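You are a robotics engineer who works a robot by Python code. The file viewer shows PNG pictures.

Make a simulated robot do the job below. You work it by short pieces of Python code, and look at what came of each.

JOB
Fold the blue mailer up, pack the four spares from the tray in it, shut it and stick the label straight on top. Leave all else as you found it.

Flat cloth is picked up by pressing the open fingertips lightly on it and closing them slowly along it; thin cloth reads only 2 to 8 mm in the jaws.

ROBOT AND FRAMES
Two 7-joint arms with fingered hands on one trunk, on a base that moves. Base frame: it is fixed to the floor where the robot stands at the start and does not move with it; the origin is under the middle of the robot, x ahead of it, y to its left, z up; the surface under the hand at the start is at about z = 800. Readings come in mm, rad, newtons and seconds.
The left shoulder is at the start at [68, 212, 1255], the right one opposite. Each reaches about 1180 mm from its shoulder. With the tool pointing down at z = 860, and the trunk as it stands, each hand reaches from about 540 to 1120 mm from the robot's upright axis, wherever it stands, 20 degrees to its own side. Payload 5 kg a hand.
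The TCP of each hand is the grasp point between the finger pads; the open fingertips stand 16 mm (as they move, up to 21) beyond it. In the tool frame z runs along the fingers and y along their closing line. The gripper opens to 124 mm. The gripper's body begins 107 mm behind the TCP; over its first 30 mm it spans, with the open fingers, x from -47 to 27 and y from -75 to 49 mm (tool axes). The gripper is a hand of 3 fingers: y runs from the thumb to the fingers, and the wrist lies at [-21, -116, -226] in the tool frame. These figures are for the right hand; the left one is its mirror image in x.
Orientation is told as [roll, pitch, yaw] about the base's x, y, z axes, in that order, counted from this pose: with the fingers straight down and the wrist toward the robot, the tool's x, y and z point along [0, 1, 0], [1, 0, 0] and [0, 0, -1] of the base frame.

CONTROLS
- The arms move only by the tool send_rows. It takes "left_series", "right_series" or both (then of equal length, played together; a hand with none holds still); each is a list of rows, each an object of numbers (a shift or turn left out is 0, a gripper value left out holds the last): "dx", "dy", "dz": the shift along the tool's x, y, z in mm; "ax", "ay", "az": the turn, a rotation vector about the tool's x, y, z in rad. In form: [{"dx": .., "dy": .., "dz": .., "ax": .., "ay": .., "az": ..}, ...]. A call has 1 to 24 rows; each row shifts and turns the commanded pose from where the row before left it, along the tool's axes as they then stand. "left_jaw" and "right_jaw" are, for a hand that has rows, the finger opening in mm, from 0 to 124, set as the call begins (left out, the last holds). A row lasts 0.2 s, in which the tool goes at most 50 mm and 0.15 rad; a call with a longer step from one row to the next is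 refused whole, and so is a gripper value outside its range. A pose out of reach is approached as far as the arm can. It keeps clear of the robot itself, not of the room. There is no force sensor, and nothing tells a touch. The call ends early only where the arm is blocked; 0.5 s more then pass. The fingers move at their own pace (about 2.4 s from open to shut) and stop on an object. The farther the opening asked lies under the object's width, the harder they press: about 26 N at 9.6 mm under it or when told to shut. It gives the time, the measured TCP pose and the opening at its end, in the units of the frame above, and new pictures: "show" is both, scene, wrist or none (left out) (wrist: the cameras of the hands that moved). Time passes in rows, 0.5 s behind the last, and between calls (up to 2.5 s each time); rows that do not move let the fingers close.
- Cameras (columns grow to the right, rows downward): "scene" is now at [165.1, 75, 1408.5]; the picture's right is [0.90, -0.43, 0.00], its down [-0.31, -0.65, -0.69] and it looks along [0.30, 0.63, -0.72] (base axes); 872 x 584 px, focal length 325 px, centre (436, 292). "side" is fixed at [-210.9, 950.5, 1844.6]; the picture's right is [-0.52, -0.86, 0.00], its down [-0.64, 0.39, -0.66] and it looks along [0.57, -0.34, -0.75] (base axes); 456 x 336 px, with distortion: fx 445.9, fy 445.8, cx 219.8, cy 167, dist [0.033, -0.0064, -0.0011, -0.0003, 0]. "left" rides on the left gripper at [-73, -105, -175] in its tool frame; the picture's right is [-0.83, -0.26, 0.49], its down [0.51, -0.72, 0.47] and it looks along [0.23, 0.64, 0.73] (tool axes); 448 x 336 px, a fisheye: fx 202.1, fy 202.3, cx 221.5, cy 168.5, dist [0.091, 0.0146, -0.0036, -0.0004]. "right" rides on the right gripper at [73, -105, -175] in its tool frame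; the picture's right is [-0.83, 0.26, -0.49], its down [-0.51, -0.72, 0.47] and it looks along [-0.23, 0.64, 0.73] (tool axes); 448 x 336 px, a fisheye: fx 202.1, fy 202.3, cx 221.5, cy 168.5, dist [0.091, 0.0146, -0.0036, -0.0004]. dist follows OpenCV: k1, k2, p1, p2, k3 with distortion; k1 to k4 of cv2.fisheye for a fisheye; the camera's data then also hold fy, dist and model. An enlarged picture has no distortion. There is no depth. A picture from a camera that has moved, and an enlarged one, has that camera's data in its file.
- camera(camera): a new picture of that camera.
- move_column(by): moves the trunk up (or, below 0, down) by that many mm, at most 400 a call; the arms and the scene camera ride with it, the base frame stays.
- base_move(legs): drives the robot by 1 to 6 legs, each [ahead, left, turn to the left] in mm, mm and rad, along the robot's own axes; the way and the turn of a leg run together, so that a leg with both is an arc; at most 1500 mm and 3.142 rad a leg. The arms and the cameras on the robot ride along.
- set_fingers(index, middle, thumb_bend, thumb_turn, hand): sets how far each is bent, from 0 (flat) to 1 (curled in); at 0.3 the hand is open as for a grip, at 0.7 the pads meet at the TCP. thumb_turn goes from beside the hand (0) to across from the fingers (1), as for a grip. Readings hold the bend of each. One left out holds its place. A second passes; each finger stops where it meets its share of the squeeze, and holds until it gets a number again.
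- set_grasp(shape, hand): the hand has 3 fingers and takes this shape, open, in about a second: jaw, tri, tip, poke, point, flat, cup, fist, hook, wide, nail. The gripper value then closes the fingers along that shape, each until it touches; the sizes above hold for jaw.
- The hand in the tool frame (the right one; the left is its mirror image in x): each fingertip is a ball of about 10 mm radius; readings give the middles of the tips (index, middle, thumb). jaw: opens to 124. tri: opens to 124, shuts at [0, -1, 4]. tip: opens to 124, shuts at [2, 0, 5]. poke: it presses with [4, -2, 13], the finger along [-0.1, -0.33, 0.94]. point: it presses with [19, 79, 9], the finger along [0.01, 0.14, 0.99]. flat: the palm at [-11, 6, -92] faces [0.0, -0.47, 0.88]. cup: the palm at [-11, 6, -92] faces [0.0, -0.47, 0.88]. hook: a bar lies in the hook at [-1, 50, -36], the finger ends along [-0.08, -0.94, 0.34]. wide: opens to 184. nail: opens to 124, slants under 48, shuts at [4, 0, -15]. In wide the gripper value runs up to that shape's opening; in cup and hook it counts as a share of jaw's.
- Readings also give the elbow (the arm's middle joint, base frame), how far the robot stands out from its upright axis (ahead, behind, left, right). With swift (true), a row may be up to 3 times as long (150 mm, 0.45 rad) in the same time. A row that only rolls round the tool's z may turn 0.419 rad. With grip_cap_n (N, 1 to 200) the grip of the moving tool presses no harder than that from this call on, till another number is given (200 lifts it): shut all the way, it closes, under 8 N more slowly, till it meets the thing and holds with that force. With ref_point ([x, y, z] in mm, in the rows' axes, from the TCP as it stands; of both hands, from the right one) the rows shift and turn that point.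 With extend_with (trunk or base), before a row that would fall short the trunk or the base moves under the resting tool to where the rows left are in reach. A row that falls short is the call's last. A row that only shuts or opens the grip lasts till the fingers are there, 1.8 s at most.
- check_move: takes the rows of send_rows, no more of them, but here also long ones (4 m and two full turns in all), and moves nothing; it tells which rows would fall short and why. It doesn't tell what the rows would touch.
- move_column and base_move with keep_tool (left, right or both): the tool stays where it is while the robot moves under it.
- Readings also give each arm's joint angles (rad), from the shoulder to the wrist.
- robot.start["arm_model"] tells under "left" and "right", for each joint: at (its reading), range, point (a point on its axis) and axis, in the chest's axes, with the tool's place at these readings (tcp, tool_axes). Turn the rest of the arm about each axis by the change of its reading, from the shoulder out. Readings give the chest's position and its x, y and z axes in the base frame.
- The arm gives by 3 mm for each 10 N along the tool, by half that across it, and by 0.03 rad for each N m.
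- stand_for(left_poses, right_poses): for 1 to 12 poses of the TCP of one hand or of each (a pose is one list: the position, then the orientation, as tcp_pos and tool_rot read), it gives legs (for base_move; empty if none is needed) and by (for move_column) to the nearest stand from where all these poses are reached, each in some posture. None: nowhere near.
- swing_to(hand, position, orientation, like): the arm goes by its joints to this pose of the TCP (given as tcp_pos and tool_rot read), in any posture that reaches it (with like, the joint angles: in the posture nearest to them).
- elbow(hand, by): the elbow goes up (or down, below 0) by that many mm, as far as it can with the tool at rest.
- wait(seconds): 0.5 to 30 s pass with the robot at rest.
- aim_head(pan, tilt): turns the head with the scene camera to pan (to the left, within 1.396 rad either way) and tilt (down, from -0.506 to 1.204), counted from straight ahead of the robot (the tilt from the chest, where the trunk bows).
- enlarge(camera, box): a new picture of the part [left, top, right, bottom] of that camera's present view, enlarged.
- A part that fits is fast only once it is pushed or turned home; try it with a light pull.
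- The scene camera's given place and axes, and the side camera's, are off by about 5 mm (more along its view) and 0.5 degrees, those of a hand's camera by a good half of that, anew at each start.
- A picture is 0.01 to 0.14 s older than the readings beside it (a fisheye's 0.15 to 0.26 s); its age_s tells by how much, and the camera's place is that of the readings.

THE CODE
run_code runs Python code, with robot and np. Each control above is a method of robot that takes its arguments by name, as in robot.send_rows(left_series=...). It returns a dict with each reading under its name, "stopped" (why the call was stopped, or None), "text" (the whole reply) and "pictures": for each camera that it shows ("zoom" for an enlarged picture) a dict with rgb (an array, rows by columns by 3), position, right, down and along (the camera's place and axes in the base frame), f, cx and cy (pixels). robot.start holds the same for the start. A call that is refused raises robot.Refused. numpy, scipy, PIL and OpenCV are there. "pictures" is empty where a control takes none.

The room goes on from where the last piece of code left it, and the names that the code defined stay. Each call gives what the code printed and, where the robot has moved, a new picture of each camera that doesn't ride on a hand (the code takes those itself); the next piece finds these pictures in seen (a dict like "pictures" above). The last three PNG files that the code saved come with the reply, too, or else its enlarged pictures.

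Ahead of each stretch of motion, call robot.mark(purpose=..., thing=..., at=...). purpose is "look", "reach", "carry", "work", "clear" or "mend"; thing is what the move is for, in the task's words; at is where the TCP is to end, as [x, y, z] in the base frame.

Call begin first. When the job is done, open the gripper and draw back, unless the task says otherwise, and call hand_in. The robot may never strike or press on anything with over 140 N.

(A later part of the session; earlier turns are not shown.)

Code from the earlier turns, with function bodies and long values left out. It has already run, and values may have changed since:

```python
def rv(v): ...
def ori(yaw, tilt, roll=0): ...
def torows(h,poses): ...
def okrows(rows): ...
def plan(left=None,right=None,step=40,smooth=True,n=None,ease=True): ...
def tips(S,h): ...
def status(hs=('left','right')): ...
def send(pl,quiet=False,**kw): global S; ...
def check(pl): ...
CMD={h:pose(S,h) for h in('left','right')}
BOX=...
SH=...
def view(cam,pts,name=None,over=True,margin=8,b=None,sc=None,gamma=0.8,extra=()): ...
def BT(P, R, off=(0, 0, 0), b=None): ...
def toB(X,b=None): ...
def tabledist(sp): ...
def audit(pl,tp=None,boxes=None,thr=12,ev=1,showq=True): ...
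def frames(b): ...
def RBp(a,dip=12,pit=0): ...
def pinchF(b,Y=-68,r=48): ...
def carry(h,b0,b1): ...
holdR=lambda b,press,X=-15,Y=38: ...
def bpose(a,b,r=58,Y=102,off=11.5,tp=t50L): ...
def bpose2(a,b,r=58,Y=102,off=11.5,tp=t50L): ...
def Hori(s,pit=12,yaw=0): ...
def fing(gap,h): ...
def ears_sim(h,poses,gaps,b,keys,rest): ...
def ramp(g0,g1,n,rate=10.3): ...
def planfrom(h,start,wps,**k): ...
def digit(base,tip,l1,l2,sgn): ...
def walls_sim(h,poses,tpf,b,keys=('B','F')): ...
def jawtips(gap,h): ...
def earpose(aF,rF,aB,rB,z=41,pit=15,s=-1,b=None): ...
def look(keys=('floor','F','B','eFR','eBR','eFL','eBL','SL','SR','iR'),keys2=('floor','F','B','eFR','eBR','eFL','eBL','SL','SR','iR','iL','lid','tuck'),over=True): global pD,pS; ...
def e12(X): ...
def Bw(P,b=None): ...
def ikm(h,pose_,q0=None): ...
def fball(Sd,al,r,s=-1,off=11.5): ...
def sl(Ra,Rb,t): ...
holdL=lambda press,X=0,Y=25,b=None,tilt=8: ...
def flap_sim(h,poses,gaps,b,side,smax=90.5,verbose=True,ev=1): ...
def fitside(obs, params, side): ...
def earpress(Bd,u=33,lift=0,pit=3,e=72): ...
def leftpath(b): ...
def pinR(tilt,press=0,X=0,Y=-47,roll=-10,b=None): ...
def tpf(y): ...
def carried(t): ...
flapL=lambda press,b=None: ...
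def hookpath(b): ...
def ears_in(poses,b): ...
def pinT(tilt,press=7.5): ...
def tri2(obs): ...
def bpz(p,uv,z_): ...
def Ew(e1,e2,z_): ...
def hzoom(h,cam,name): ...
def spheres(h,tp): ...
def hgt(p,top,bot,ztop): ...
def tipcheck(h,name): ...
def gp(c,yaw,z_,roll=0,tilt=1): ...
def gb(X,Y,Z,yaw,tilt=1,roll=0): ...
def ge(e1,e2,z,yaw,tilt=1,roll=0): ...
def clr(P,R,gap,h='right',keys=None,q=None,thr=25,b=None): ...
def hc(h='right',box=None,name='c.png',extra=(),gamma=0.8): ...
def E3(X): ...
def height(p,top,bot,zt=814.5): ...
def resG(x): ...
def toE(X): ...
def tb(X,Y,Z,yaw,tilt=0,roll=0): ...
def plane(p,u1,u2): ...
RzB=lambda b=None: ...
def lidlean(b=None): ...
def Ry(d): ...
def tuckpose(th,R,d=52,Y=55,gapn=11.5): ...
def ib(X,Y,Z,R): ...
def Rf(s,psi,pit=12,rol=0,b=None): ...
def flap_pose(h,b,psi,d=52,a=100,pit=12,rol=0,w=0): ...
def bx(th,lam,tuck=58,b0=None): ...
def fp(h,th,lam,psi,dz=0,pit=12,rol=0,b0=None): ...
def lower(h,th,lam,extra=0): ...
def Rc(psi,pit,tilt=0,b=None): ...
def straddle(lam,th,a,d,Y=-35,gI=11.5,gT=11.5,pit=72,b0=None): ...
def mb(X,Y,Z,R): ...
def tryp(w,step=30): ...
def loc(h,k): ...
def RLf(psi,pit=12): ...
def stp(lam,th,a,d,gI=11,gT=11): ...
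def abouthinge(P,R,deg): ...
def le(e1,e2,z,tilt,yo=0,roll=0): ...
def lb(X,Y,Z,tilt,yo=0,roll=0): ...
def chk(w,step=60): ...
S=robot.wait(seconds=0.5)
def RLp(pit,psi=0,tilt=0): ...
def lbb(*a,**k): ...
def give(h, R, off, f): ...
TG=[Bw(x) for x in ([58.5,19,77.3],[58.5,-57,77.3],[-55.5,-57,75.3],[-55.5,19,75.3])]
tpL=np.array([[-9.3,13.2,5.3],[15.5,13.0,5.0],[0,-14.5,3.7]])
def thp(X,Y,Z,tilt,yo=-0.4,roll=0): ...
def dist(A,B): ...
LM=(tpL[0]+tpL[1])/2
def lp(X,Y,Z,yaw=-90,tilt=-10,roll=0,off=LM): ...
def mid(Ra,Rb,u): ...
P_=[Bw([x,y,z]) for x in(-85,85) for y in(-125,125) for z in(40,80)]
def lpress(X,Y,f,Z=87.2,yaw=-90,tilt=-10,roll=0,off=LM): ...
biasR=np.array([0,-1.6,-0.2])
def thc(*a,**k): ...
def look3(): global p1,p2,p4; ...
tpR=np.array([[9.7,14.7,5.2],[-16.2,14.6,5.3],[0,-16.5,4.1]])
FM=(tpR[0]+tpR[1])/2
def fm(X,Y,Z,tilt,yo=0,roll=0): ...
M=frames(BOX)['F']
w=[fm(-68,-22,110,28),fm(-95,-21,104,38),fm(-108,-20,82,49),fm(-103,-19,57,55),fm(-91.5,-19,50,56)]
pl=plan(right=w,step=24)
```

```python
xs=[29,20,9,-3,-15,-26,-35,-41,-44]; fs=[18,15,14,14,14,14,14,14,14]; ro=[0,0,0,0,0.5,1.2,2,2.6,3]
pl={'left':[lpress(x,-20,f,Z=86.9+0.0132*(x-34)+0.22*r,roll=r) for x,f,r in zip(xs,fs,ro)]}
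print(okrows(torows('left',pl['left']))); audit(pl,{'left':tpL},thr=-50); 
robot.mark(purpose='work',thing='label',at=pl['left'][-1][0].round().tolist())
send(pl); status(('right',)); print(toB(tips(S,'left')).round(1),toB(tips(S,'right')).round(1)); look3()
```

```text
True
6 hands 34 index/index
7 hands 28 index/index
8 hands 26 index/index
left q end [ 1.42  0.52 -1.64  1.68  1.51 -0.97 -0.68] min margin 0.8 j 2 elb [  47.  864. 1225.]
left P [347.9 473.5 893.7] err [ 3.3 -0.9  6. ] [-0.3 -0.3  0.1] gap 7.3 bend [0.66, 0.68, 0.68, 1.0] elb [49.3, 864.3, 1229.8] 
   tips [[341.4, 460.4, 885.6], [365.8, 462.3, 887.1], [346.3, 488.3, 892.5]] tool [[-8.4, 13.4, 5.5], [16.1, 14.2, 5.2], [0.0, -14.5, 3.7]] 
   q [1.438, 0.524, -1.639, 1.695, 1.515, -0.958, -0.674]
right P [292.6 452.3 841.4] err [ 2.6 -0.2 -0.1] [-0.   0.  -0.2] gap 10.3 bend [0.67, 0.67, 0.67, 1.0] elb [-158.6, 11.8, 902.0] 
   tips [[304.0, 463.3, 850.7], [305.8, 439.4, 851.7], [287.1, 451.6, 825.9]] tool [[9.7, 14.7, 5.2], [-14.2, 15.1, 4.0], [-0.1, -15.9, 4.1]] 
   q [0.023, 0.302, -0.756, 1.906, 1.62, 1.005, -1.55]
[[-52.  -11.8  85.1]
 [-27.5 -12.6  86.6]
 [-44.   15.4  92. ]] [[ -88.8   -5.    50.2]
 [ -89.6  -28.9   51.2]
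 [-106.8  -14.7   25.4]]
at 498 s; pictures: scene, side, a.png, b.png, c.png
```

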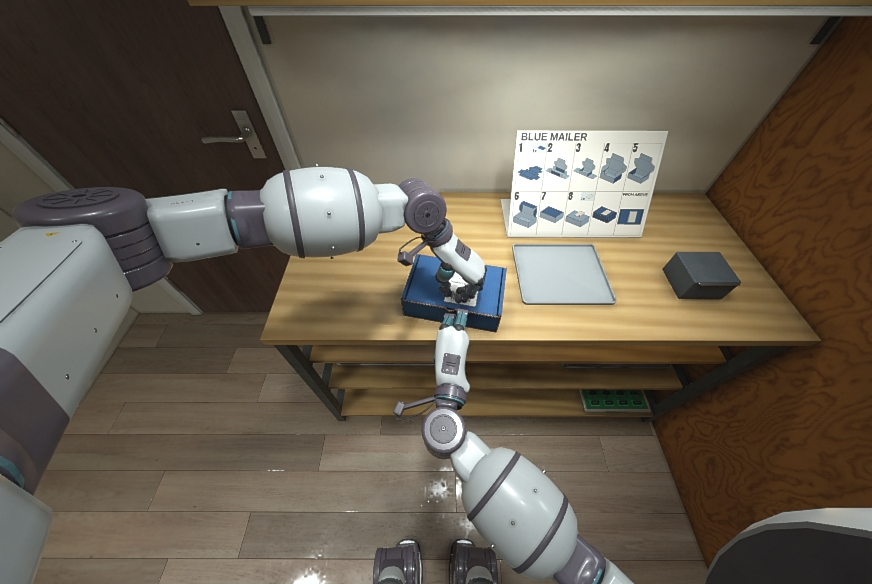

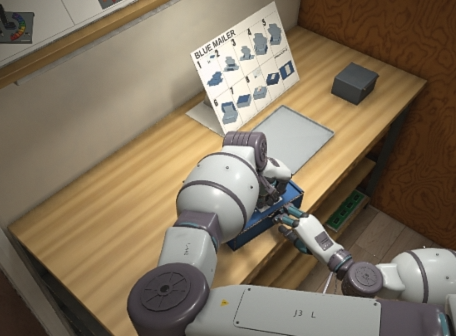

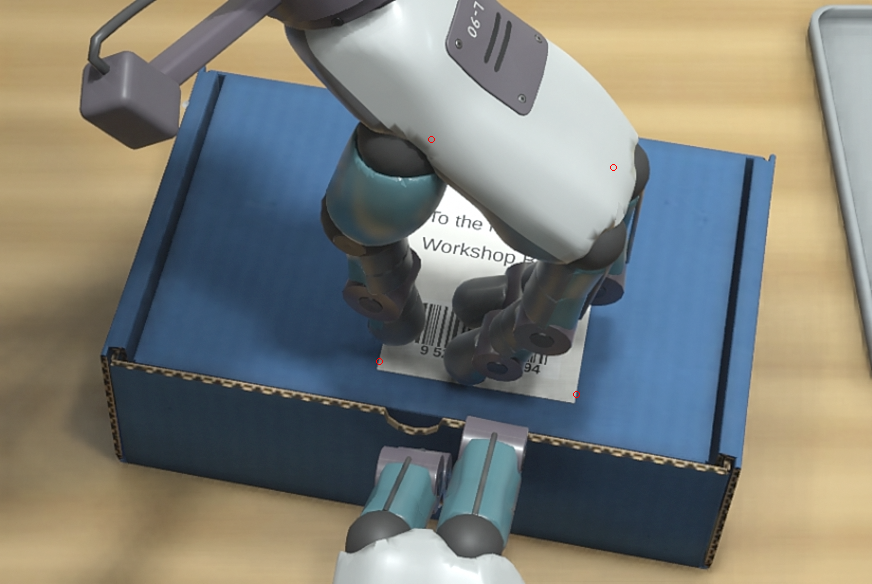

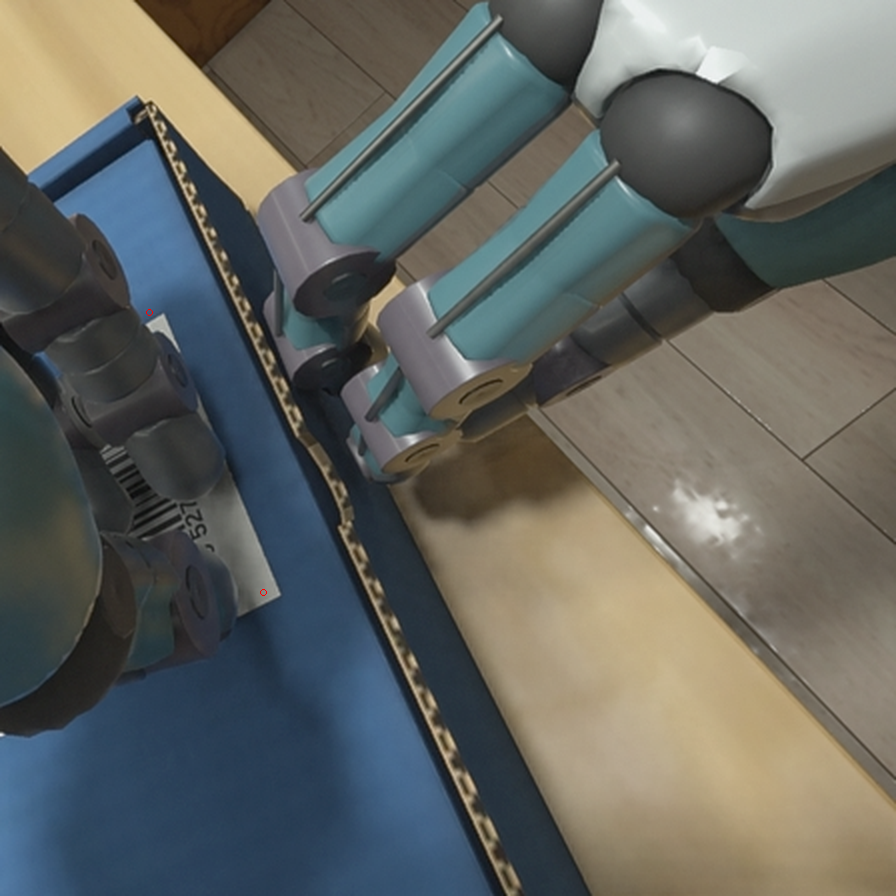

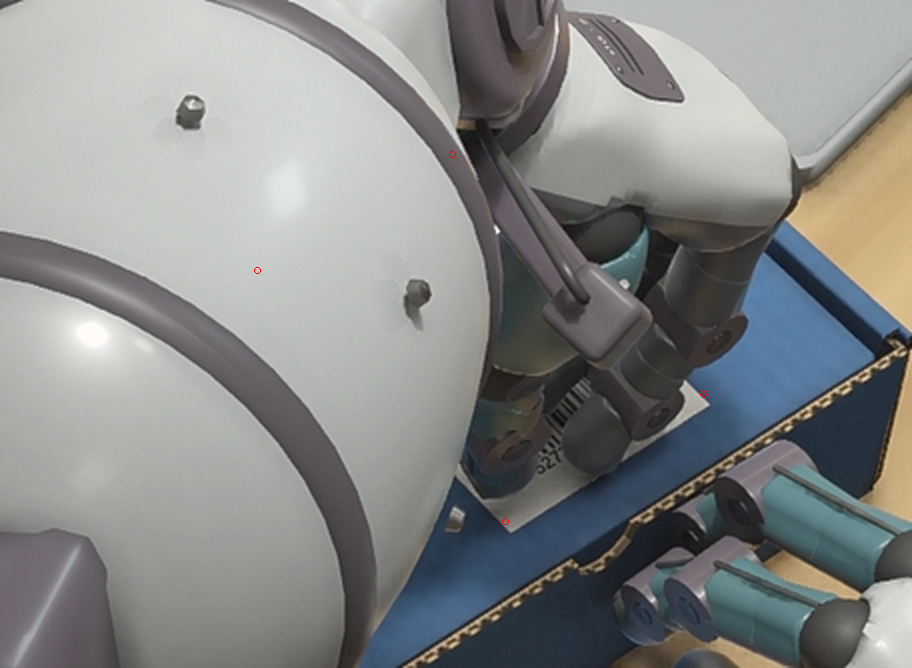

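```python
YW=-40; TL=-14
def zl(X): return 77.3+(X-76)*(2.3/148)+9.8
def lw(X,Y,dz,yaw=YW,tilt=TL,roll=0):
    R=rv([0,-np.arctan(2.3/148),0])@ori(yaw,tilt,roll); P,R=BT([X,Y,zl(X)+dz],R,LM); return (P-np.array([0.3,1.0,-0.5]),R)
def stroke(Y,start):
    # touch down with the leading tip on the far edge, then wipe toward the robot
    w=[lw(60,Y,12),lw(61,Y,3),lw(60,Y,-3),lw(57,Y,-7)]
    w+=[lw(x,Y,-7.5) for x in(48,35,19,2,-15,-31,-45,-56,-63)]
    return w
A=stroke(5.0,None); B=stroke(-44,None)
cur=CMD['left']
up=(cur[0]+[0,0,12],cur[1])
retA=planfrom('left',cur,[up,lw(-20,-8,24,-78,-11),lw(40,3,24,-46,-13.5),A[0]],step=42,ease=False)
retB=planfrom('left',A[-1],[lw(-63,4,5),lw(-45,-6,20),lw(35,-38,22),B[0]],step=30,ease=False)
plA={'left':retA+A[1:]}; plB={'left':retB+B[1:]}
pl={'left':plA['left']+plB['left']}
print(len(retA),len(retB),okrows(torows('left',pl['left']))); audit(pl,{'left':tpL},thr=-50); check(plA)
for P,R in pl['left']: print(toB(tpL@R.T+P).round().tolist())
```

```text
7 6 True
0 hands 39 index/middle
15 hands 35 thumb/index
16 hands 25 thumb/index
17 hands 17 thumb/index
18 hands 12 index/index
19 hands 24 index/middle
20 hands 39 thumb/middle
33 hands 26 thumb/middle
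34 hands 12 thumb/middle
35 hands 2 thumb/middle
36 hands -4 thumb/middle
left q end [ 1.43  0.49 -1.69  1.86  0.97 -1.05  0.6 ] min margin 0.63 j 4 elb [  59.  852. 1222.]
19 rows: every row is in reach
left fingertips at the last pose, as now bent (base frame): [[323.0, 465.0, 877.0], [337.0, 485.0, 878.0], [305.0, 488.0, 885.0]]
[[-49.0, -11.0, 103.0], [-24.0, -9.0, 104.0], [-42.0, 17.0, 110.0]]
[[-32.0, -12.0, 110.0], [-7.0, -6.0, 111.0], [-28.0, 17.0, 117.0]]
[[-18.0, -11.0, 110.0], [5.0, -3.0, 111.0], [-18.0, 17.0, 117.0]]
[[-5.0, -10.0, 111.0], [17.0, 1.0, 111.0], [-9.0, 18.0, 118.0]]
[[10.0, -9.0, 111.0], [30.0, 6.0, 111.0], [2.0, 19.0, 118.0]]
[[27.0, -7.0, 111.0], [45.0, 10.0, 111.0], [16.0, 19.0, 119.0]]
[[52.0, -5.0, 99.0], [68.0, 14.0, 100.0], [37.0, 19.0, 107.0]]
[[53.0, -5.0, 90.0], [69.0, 14.0, 91.0], [38.0, 19.0, 98.0]]
[[52.0, -5.0, 84.0], [68.0, 14.0, 85.0], [37.0, 19.0, 92.0]]
[[49.0, -5.0, 80.0], [65.0, 14.0, 81.0], [34.0, 19.0, 88.0]]
[[40.0, -5.0, 79.0], [56.0, 14.0, 80.0], [25.0, 19.0, 87.0]]
[[27.0, -5.0, 79.0], [43.0, 14.0, 80.0], [12.0, 19.0, 87.0]]
[[11.0, -5.0, 79.0], [27.0, 14.0, 80.0], [-4.0, 19.0, 87.0]]
[[-6.0, -5.0, 79.0], [10.0, 14.0, 79.0], [-21.0, 19.0, 87.0]]
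[[-23.0, -5.0, 78.0], [-7.0, 14.0, 79.0], [-38.0, 19.0, 86.0]]
[[-39.0, -5.0, 78.0], [-23.0, 14.0, 79.0], [-54.0, 19.0, 86.0]]
[[-53.0, -5.0, 78.0], [-37.0, 14.0, 79.0], [-68.0, 19.0, 86.0]]
[[-64.0, -5.0, 78.0], [-48.0, 14.0, 78.0], [-79.0, 19.0, 86.0]]
[[-71.0, -5.0, 78.0], [-55.0, 14.0, 78.0], [-86.0, 19.0, 86.0]]
[[-65.0, -11.0, 100.0], [-49.0, 8.0, 101.0], [-79.0, 14.0, 108.0]]
[[-43.0, -21.0, 106.0], [-27.0, -2.0, 107.0], [-58.0, 3.0, 114.0]]
[[-20.0, -32.0, 108.0], [-4.0, -13.0, 108.0], [-34.0, -8.0, 116.0]]
[[5.0, -41.0, 108.0], [20.0, -22.0, 109.0], [-10.0, -17.0, 117.0]]
[[29.0, -49.0, 109.0], [44.0, -30.0, 109.0], [14.0, -25.0, 117.0]]
[[52.0, -54.0, 99.0], [68.0, -35.0, 100.0], [37.0, -30.0, 107.0]]
[[53.0, -54.0, 90.0], [69.0, -35.0, 91.0], [38.0, -30.0, 98.0]]
[[52.0, -54.0, 84.0], [68.0, -35.0, 85.0], [37.0, -30.0, 92.0]]
[[49.0, -54.0, 80.0], [65.0, -35.0, 81.0], [34.0, -30.0, 88.0]]
[[40.0, -54.0, 79.0], [56.0, -35.0, 80.0], [25.0, -30.0, 87.0]]
[[27.0, -54.0, 79.0], [43.0, -35.0, 80.0], [12.0, -30.0, 87.0]]
[[11.0, -54.0, 79.0], [27.0, -35.0, 80.0], [-4.0, -30.0, 87.0]]
[[-6.0, -54.0, 79.0], [10.0, -35.0, 79.0], [-21.0, -30.0, 87.0]]
[[-23.0, -54.0, 78.0], [-7.0, -35.0, 79.0], [-38.0, -30.0, 86.0]]
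[[-39.0, -54.0, 78.0], [-23.0, -35.0, 79.0], [-54.0, -30.0, 86.0]]
[[-53.0, -54.0, 78.0], [-37.0, -35.0, 79.0], [-68.0, -30.0, 86.0]]
[[-64.0, -54.0, 78.0], [-48.0, -35.0, 78.0], [-79.0, -30.0, 86.0]]
[[-71.0, -54.0, 78.0], [-55.0, -35.0, 78.0], [-86.0, -30.0, 86.0]]
at 498 s; pictures: scene, side
```

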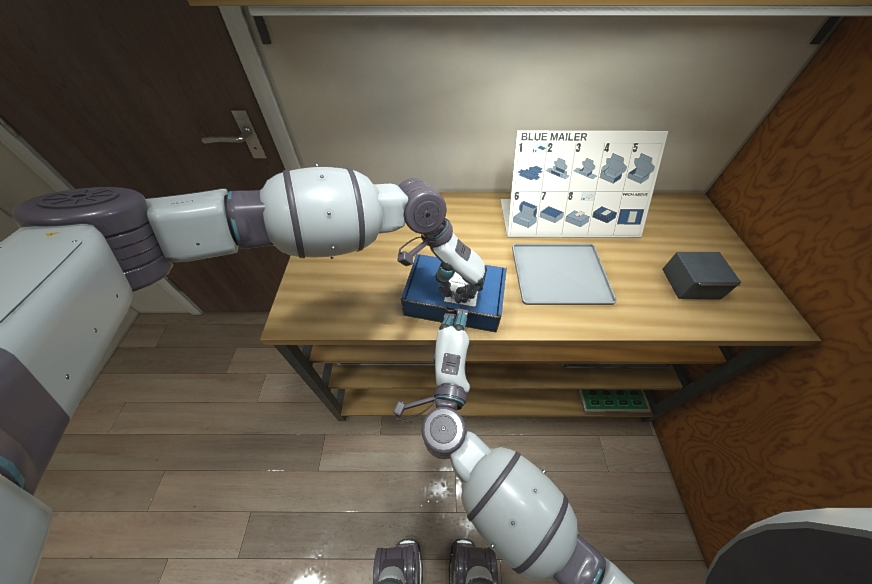

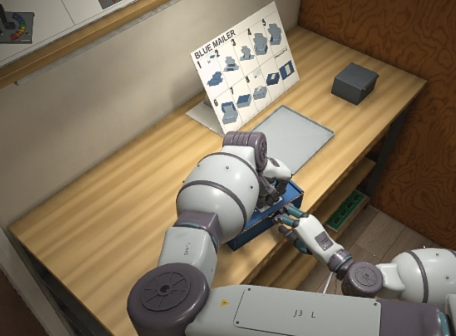

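```python
Y=5.3
A=[lw(46,Y,12),lw(48,Y,3),lw(48,Y,-3),lw(47,Y,-7)]+[lw(x,Y,-7.5) for x in(40,28,13,-3,-19,-34,-47,-57,-63)]
retA=planfrom('left',cur,[up,lw(-22,-8,24,-78,-11),lw(28,3,24,-46,-13.5),A[0]],step=42,ease=False)
plA={'left':retA+A[1:]}
print(okrows(torows('left',plA['left'])))
robot.mark(purpose='work',thing='label',at=A[-1][0].round().tolist())
send(plA); status(('right',)); print(toB(tips(S,'left')).round(1),toB(tips(S,'right')).round(1))
p1=view('scene',P_,'a.png',over=False,extra=TG); p2=hc('left',None,'b.png',extra=TG)
```

```text
True
left P [319.7 478.1 893.6] err [ 2.8 -0.9  7.2] [-0.4 -0.7  0.2] gap 7.5 bend [0.67, 0.67, 0.68, 1.0] elb [30.6, 888.8, 1228.6] 
   tips [[325.2, 464.0, 886.0], [339.3, 484.5, 885.6], [307.2, 486.4, 893.1]] tool [[-8.8, 13.7, 4.6], [16.1, 14.2, 5.2], [0.0, -14.5, 3.7]] 
   q [1.426, 0.579, -1.672, 1.885, 0.993, -1.023, 0.531]
right P [291.5 452.9 840.6] err [ 1.5  0.4 -0.9] [-0.   0.1 -0.2] gap 8.8 bend [0.67, 0.67, 0.67, 1.0] elb [-158.6, 11.8, 902.0] 
   tips [[303.0, 463.9, 849.8], [306.3, 438.3, 850.5], [286.0, 452.2, 825.1]] tool [[9.7, 14.7, 5.2], [-16.1, 15.6, 5.3], [-0.1, -15.9, 4.1]] 
   q [0.023, 0.302, -0.756, 1.902, 1.621, 1.005, -1.548]
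[[-67.7  -6.5  85.5]
 [-51.5  12.4  85.1]
 [-83.1  17.7  92.6]] [[ -89.8   -4.3   49.3]
 [ -89.3  -30.1   50. ]
 [-107.9  -14.    24.6]]
at 503 s; pictures: scene, side, a.png, b.png
```

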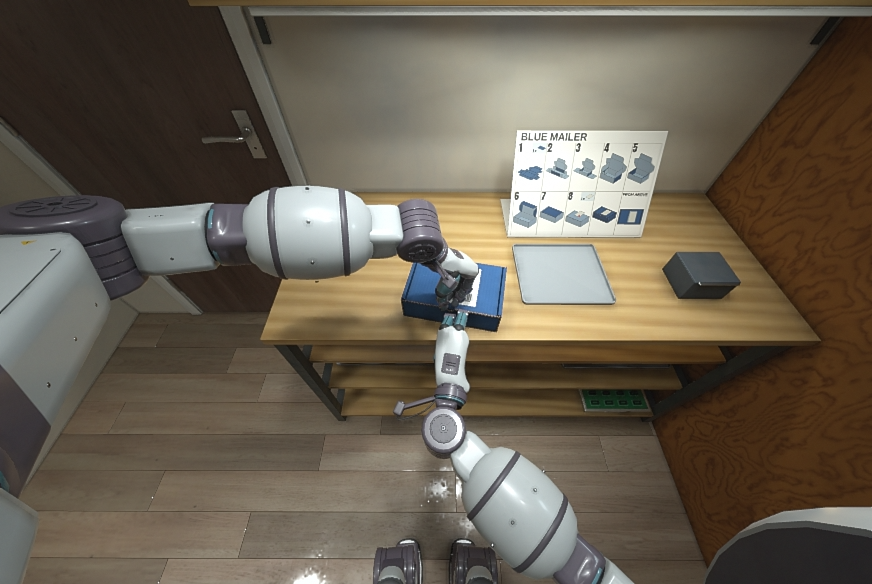

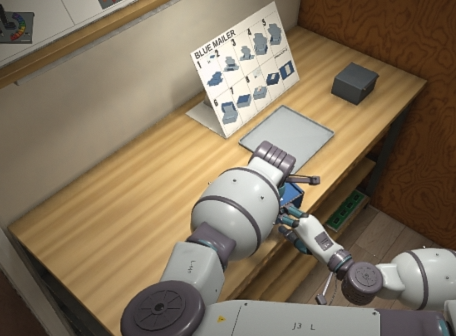

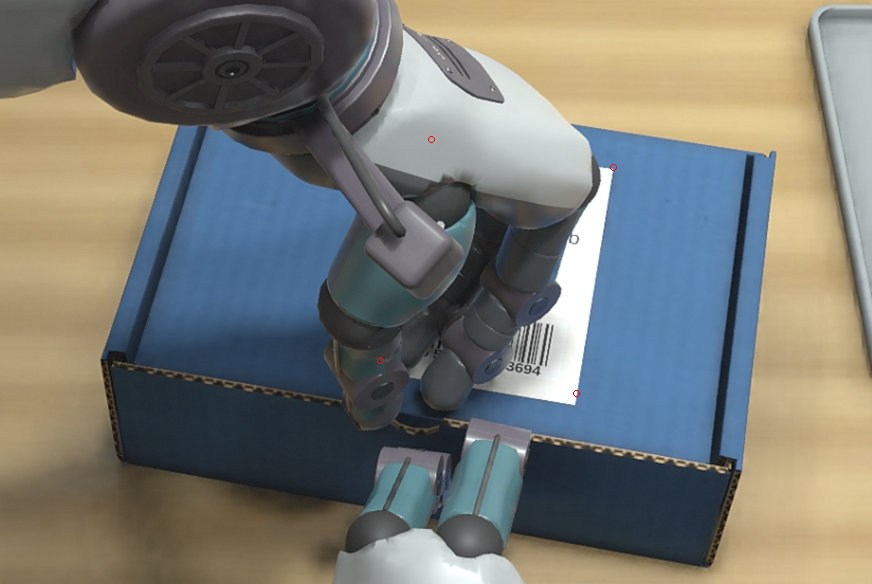

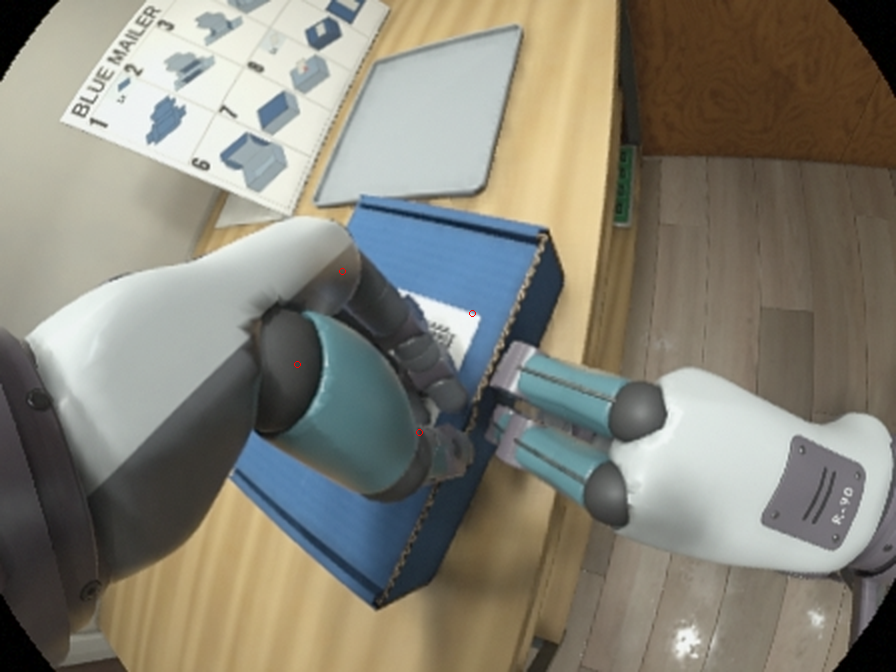

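```python
Y=-42.3
B=[lw(58,Y,12),lw(61,Y,3),lw(61,Y,-3),lw(60,Y,-7)]+[lw(x,Y,-7.5) for x in(53,41,26,10,-6,-22,-37,-48,-54)]
retB=planfrom('left',CMD['left'],[lw(-62,4,6),lw(-45,-6,20),lw(35,-37,22),B[0]],step=27,ease=False)
plB={'left':retB+B[1:]}
print(okrows(torows('left',plB['left']))); audit({'left':[(P+[0,0,7*(i>len(retB)+1)],R) for i,(P,R) in enumerate(plB['left'])]},{'left':tpL},thr=-50)
robot.mark(purpose='work',thing='label',at=B[-1][0].round().tolist())
send(plB); status(('right',)); print(toB(tips(S,'left')).round(1),toB(tips(S,'right')).round(1))
p1=view('scene',P_,'a.png',over=False,extra=TG); p2=hc('left',None,'b.png',extra=TG)
```

```text
True
0 hands 26 thumb/index
14 hands 39 thumb/middle
15 hands 25 thumb/middle
16 hands 15 thumb/middle
17 hands 10 thumb/middle
left q end [ 1.43  0.49 -1.68  1.84  0.99 -1.06  0.58] min margin 0.63 j 4 elb [  60.  851. 1223.]
left P [336.4 433.6 891.1] err [5.4 0.9 4.5] [ 0.  -0.7 -0.1] gap 8.6 bend [0.7, 0.7, 0.67, 1.0] elb [59.0, 850.6, 1220.0] 
   tips [[338.0, 421.7, 885.5], [354.0, 441.7, 885.7], [321.1, 442.6, 890.7]] tool [[-9.1, 9.0, 3.5], [16.5, 11.1, 3.3], [-1.1, -17.2, 4.3]] 
   q [1.426, 0.482, -1.674, 1.838, 0.976, -1.049, 0.574]
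right P [288.1 453.7 840. ] err [-1.9  1.2 -1.5] [ 0.  -0.4 -0.5] gap 9.0 bend [0.66, 0.64, 0.67, 1.0] elb [-158.8, 10.2, 901.8] 
   tips [[299.1, 463.6, 849.8], [304.8, 439.4, 851.8], [282.7, 453.1, 824.5]] tool [[8.8, 14.8, 4.5], [-15.9, 18.2, 6.1], [-0.1, -15.9, 4.1]] 
   q [0.019, 0.3, -0.761, 1.901, 1.602, 1.014, -1.536]
[[-59.5 -50.   85. ]
 [-41.4 -31.8  85.2]
 [-74.1 -27.4  90.2]] [[ -93.6   -4.    49.3]
 [ -90.6  -28.8   51.3]
 [-111.   -12.8   24. ]]
at 507 s; pictures: scene, side, a.png, b.png
```

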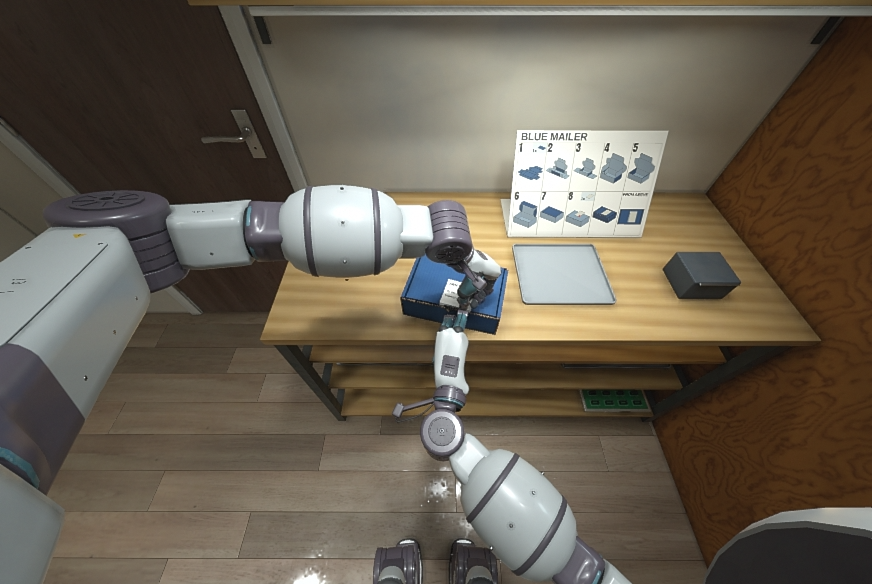

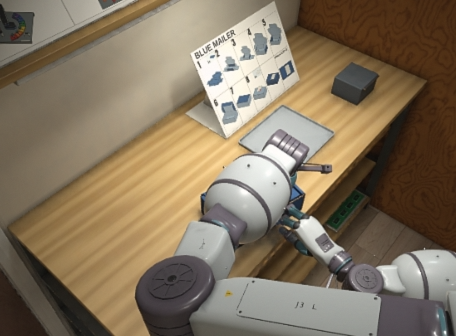

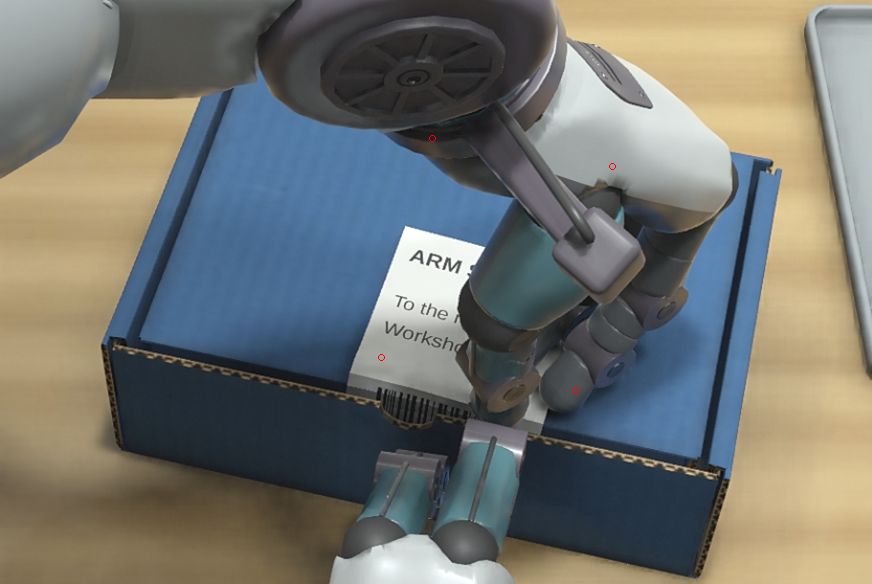

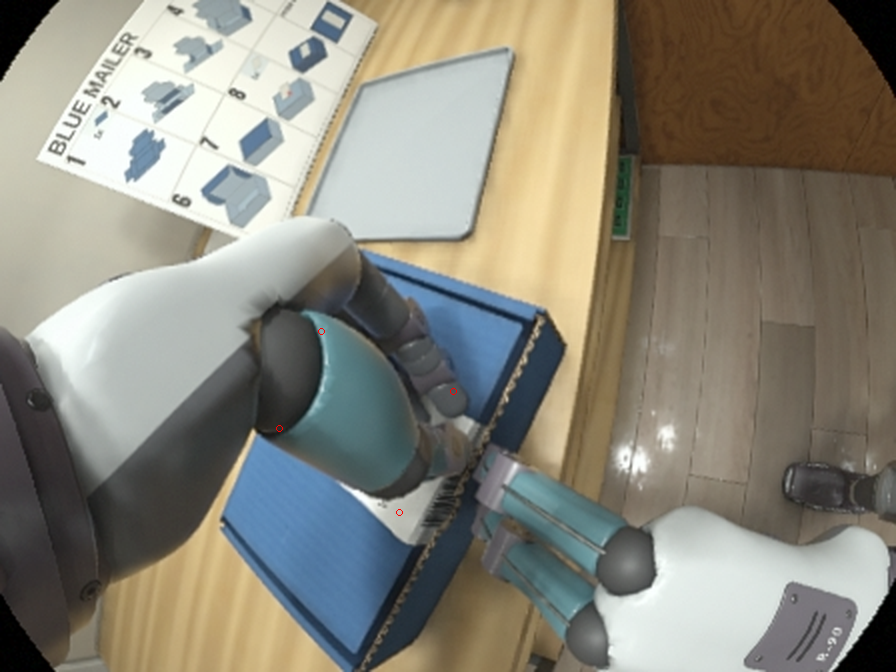

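```python
p1=view('scene',[Bw([x,y,z]) for x in(-90,20) for y in(-75,45) for z in(55,85)],'a.png',over=False,margin=3)
p2=hc('left',[160,170,280,290],'b.png')
p3=hc('right',None,'c.png',gamma=0.55)
```

```text
at 507 s; pictures: a.png, b.png, c.png
```

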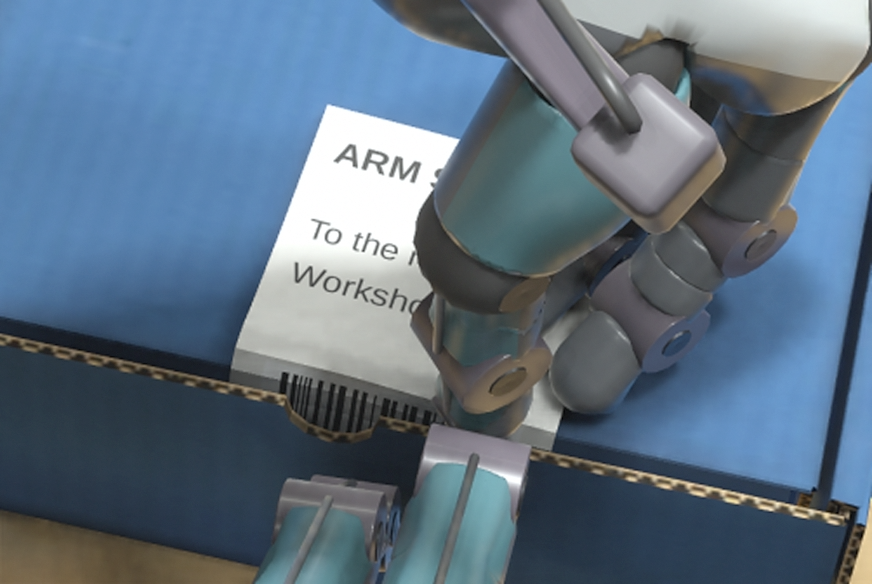

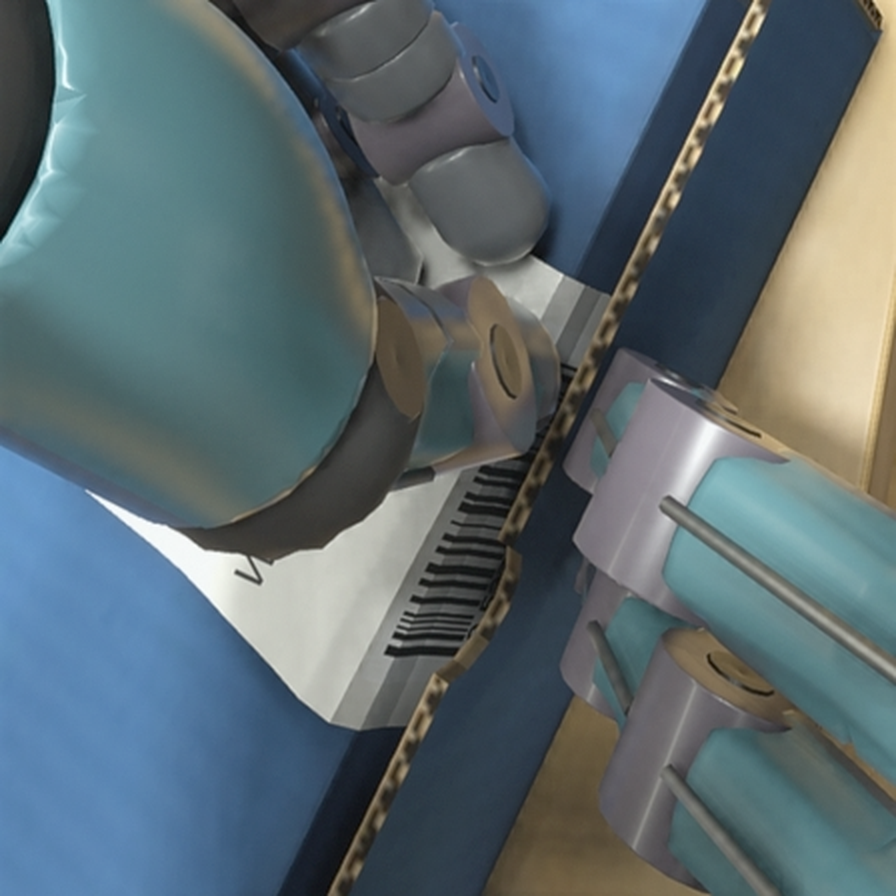

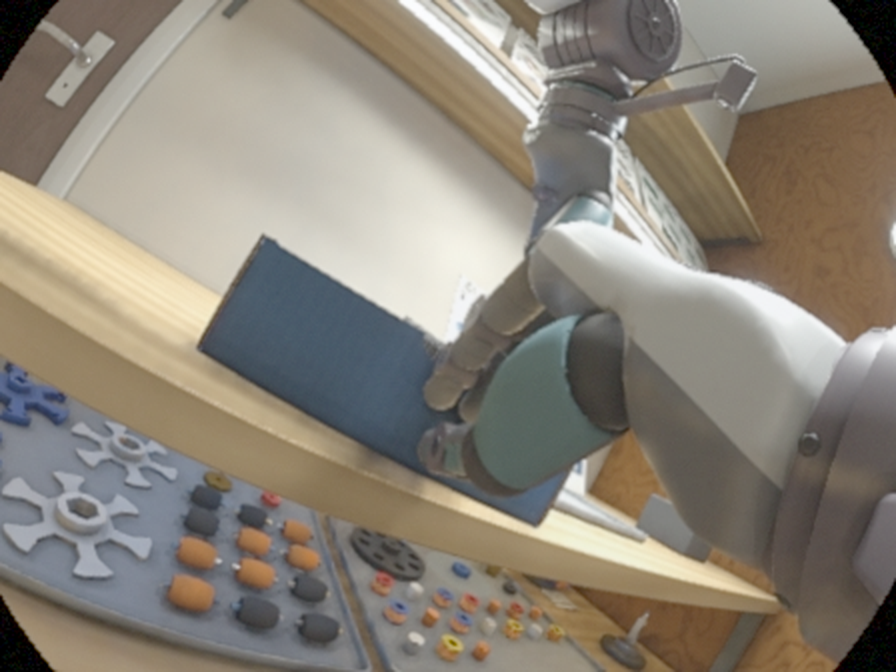

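```python
pa=view('scene',[Bw([x,y,z]) for x in(50,95) for y in(-140,-90) for z in(60,85)],'a.png',over=False,margin=2)
pb=view('scene',[Bw([x,y,z]) for x in(-95,-55) for y in(-135,-85) for z in(50,85)],'b.png',over=False,margin=2)
pc=view('scene',[Bw([x,y,z]) for x in(-95,-55) for y in(135,85) for z in(50,85)],'c.png',over=False,margin=2)
```

```text
at 507 s; pictures: a.png, b.png, c.png
```

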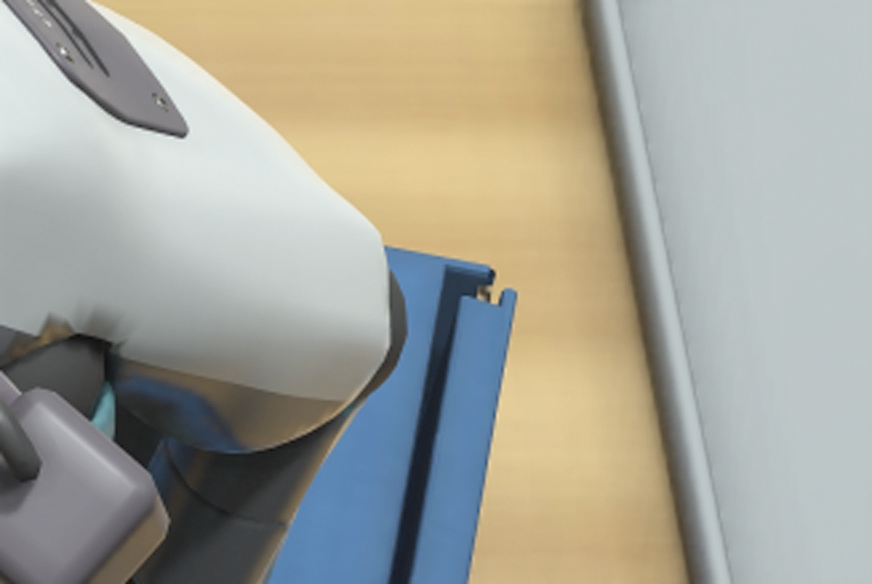

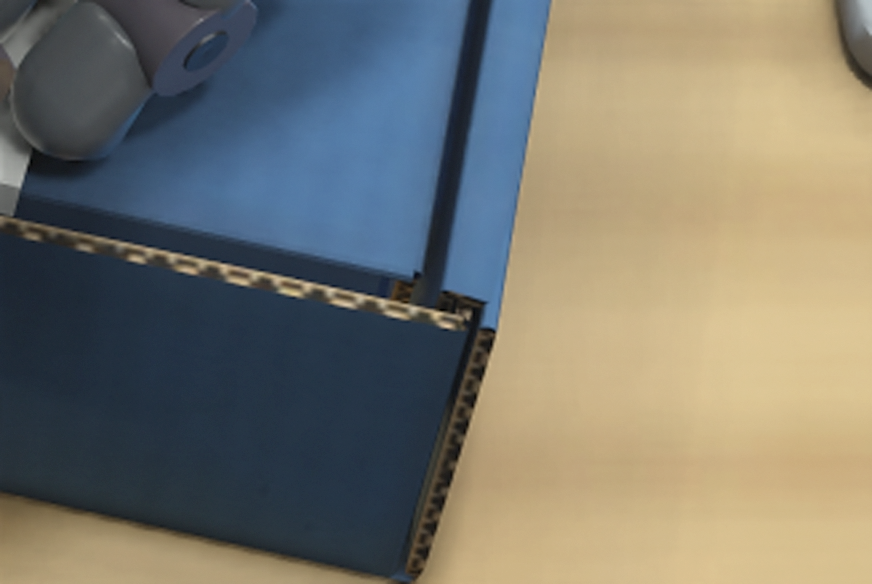

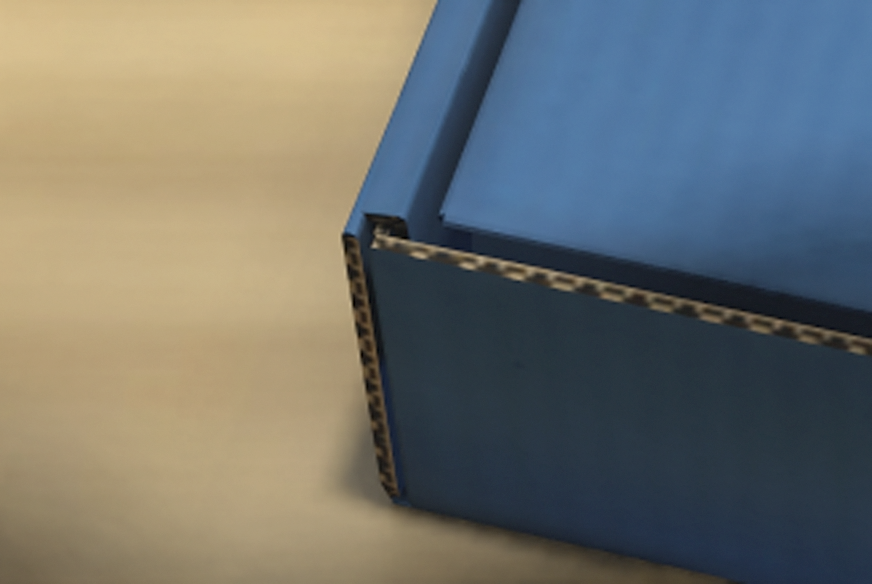

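```python
Pl,Rl=CMD['left']; Pr,Rr=CMD['right']; ex=RzB()@np.array([1.,0,0])
pl={'left':[(Pl+ex*a+[0,0,b],Rl) for a,b in((2,5),(4,11),(6,19),(9,28),(12,34))],'right':[(Pr-ex*a,Rr) for a in(0,1,5,10,13)]}
robot.mark(purpose='mend',thing='label',at=pl['left'][-1][0].round().tolist())
send(pl)
p1=view('scene',P_,'a.png',over=False,extra=TG); p2=hc('left',[130,150,300,320],'b.png',extra=TG)
```

```text
left P [343.8 432.3 919.8] err [ 0.9 -1.7 -0.8] [ 0.  -0.1 -0.1] gap 9.1 bend [0.68, 0.67, 0.67, 1.0] elb [68.2, 849.7, 1239.4] 
   tips [[349.0, 419.1, 911.3], [362.3, 438.4, 911.8], [330.4, 441.9, 919.9]] tool [[-8.1, 13.3, 5.5], [15.3, 13.5, 5.2], [0.5, -16.0, 3.7]] 
   q [1.47, 0.476, -1.662, 1.836, 1.038, -1.075, 0.56]
right P [277.7 450.9 842.9] err [ 0.6 -0.2  1.4] [-0.   0.1 -0.2] gap 9.0 bend [0.66, 0.67, 0.67, 1.0] elb [-166.7, 8.1, 900.5] 
   tips [[288.7, 460.9, 852.6], [291.8, 436.1, 852.3], [272.2, 450.2, 827.4]] tool [[8.8, 14.8, 4.5], [-16.2, 14.8, 5.0], [-0.1, -15.9, 4.1]] 
   q [0.0, 0.302, -0.766, 1.918, 1.602, 1.016, -1.548]
at 509 s; pictures: scene, side, a.png, b.png
```

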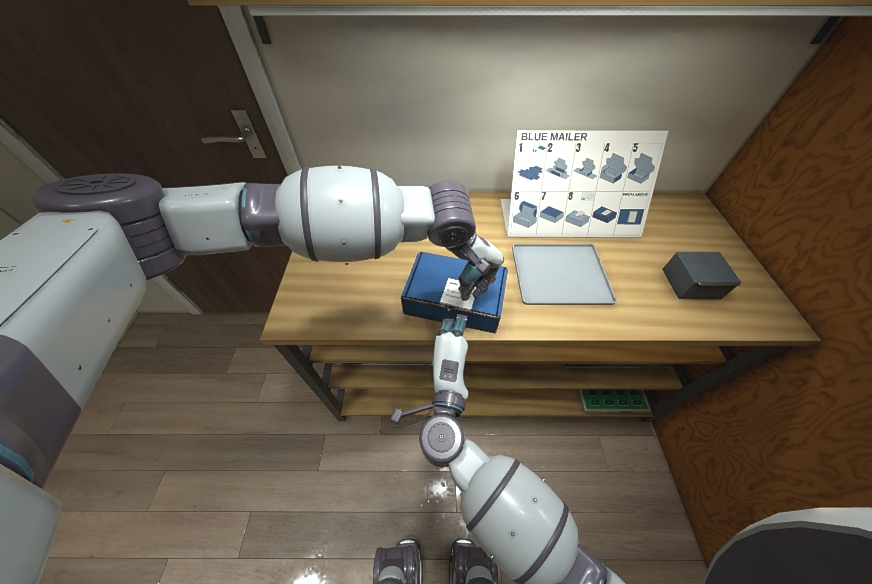

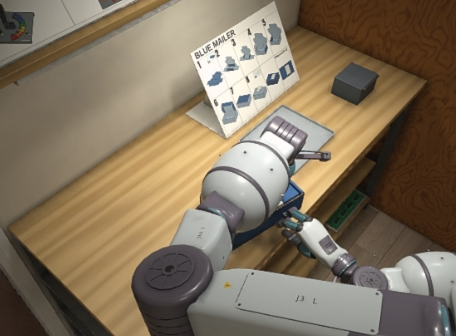

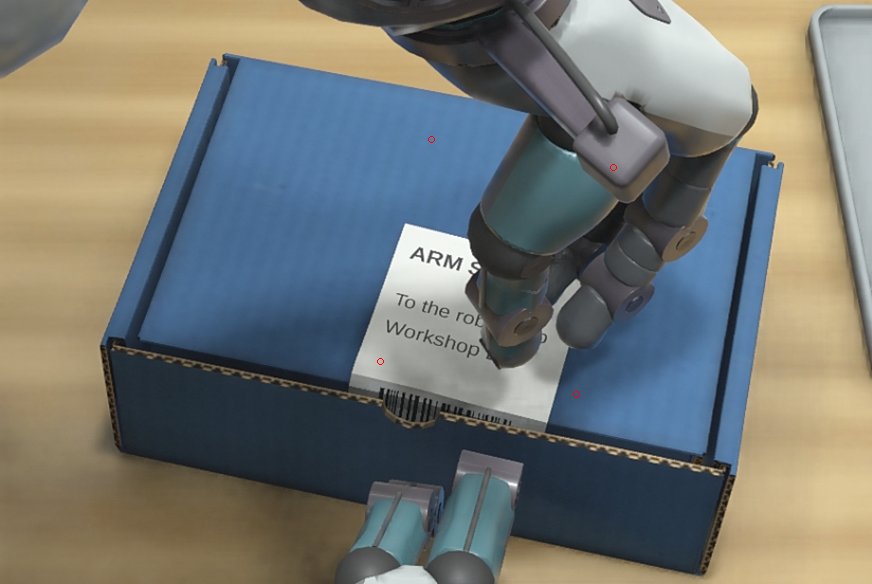

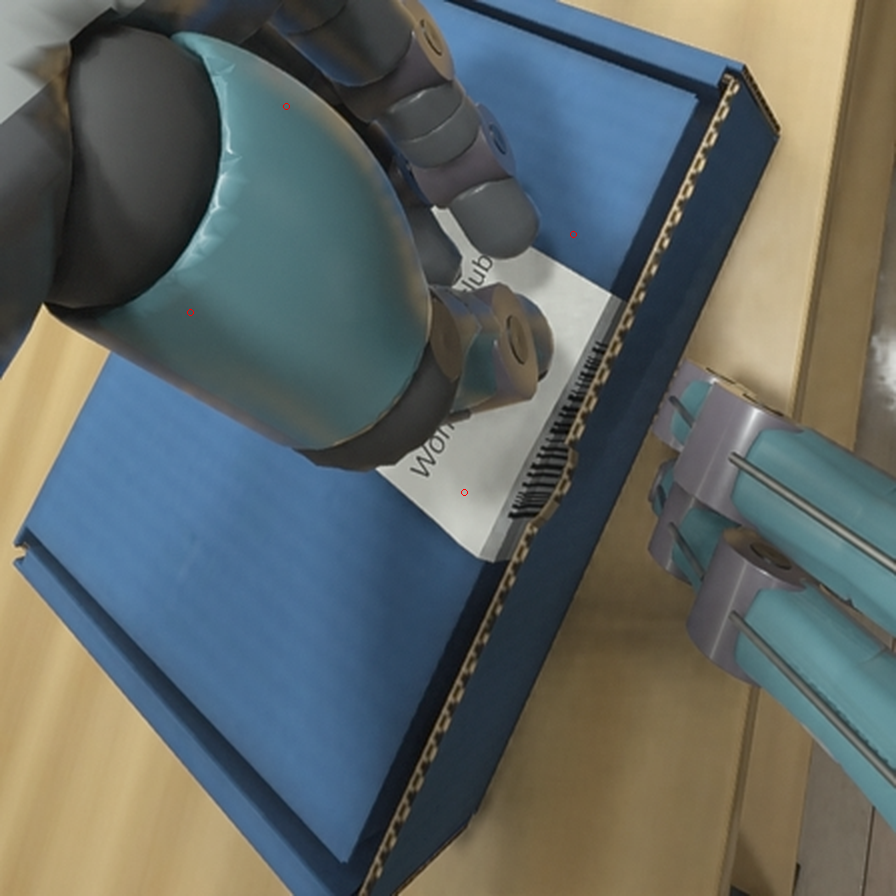

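```python
ref={'BLs':((203,64),(212,58)),'BRs':((773,153),(782,163)),'FLs':((102,351),(100,342)),'FRs':((742,463),(735,477)),'FLb':((119,458),(119,449)),'FRb':((708,565),(703,574))}
for k,(a,b) in ref.items():
    z=802 if k[2]=='b' else 879
    print(k,toB(bpz(p1,a,z)).round(1),toB(bpz(p1,b,z)).round(1))
for n_,uv,z in(('FL',(405,223),877.4),('far',(467,239),877.4),('left',(375,308),877),('bendL',(355,368),878),('right',(568,346),877),('bendR',(551,409),878),('lidFL',(140,338),876),('lidFR',(707,452),876),('lidBL',(240,58),878),('lidBR',(756,152),878)): print(n_,toB(bpz(p1,uv,z)).round(1))
for g in(8,20,30,40,45,50,60): print(g,jawtips(g,'left').round(1).tolist())
pz=view('scene',[tips(S,'left')[0]+[a,b,c] for a in(-30,30) for b in(-30,30) for c in(-12,30)],'a.png',over=False,margin=1)
pz2=hc('right',[190,130,270,210],'b.png',gamma=0.55)
```

```text
BLs [ 79.8 122.1  78.5] [ 84.  119.2  78.5]
BRs [  78.8 -120.5   78.5] [  74.1 -124.6   78.5]
FLs [-74.8 124.1  78.5] [-70.9 126.   78.5]
FRs [ -75.8 -120.9   78.5] [ -82.5 -118.9   78.5]
FLb [-74.2 123.9   1.5] [-69.9 125.1   1.5]
FRb [ -75.2 -119.7    1.5] [ -79.7 -118.2    1.5]
FL [12.5 21.8 76.9]
far [ 9.4 -4.  76.9]
left [-31.7  25.6  76.5]
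bendL [-62.2  27.5  77.5]
right [-34.6 -50.8  76.5]
bendR [-65.7 -48.5  77.5]
lidFL [-63.8 112.2  75.5]
lidFR [ -71.6 -108.    75.5]
lidBL [ 87.4 107.7  77.5]
lidBR [  78.9 -113.7   77.5]
8 [[-8.3, 14.0, 4.7], [16.0, 14.0, 5.2], [0.0, -14.5, 3.0]]
20 [[-8.3, 20.0, 4.7], [16.0, 20.0, 5.2], [0.0, -20.5, 3.0]]
30 [[-8.3, 25.0, 4.7], [16.0, 25.0, 5.2], [0.0, -25.5, 3.0]]
40 [[-8.3, 30.0, 4.7], [16.0, 30.0, 5.2], [0.0, -30.5, 3.0]]
45 [[-8.3, 32.5, 4.7], [16.0, 32.5, 5.2], [0.0, -33.0, 3.0]]
50 [[-8.3, 35.0, 4.7], [16.0, 35.0, 5.2], [0.0, -35.5, 3.0]]
60 [[-8.3, 40.0, 4.7], [16.0, 40.0, 5.2], [0.0, -40.5, 3.0]]
at 509 s; pictures: a.png, b.png
```

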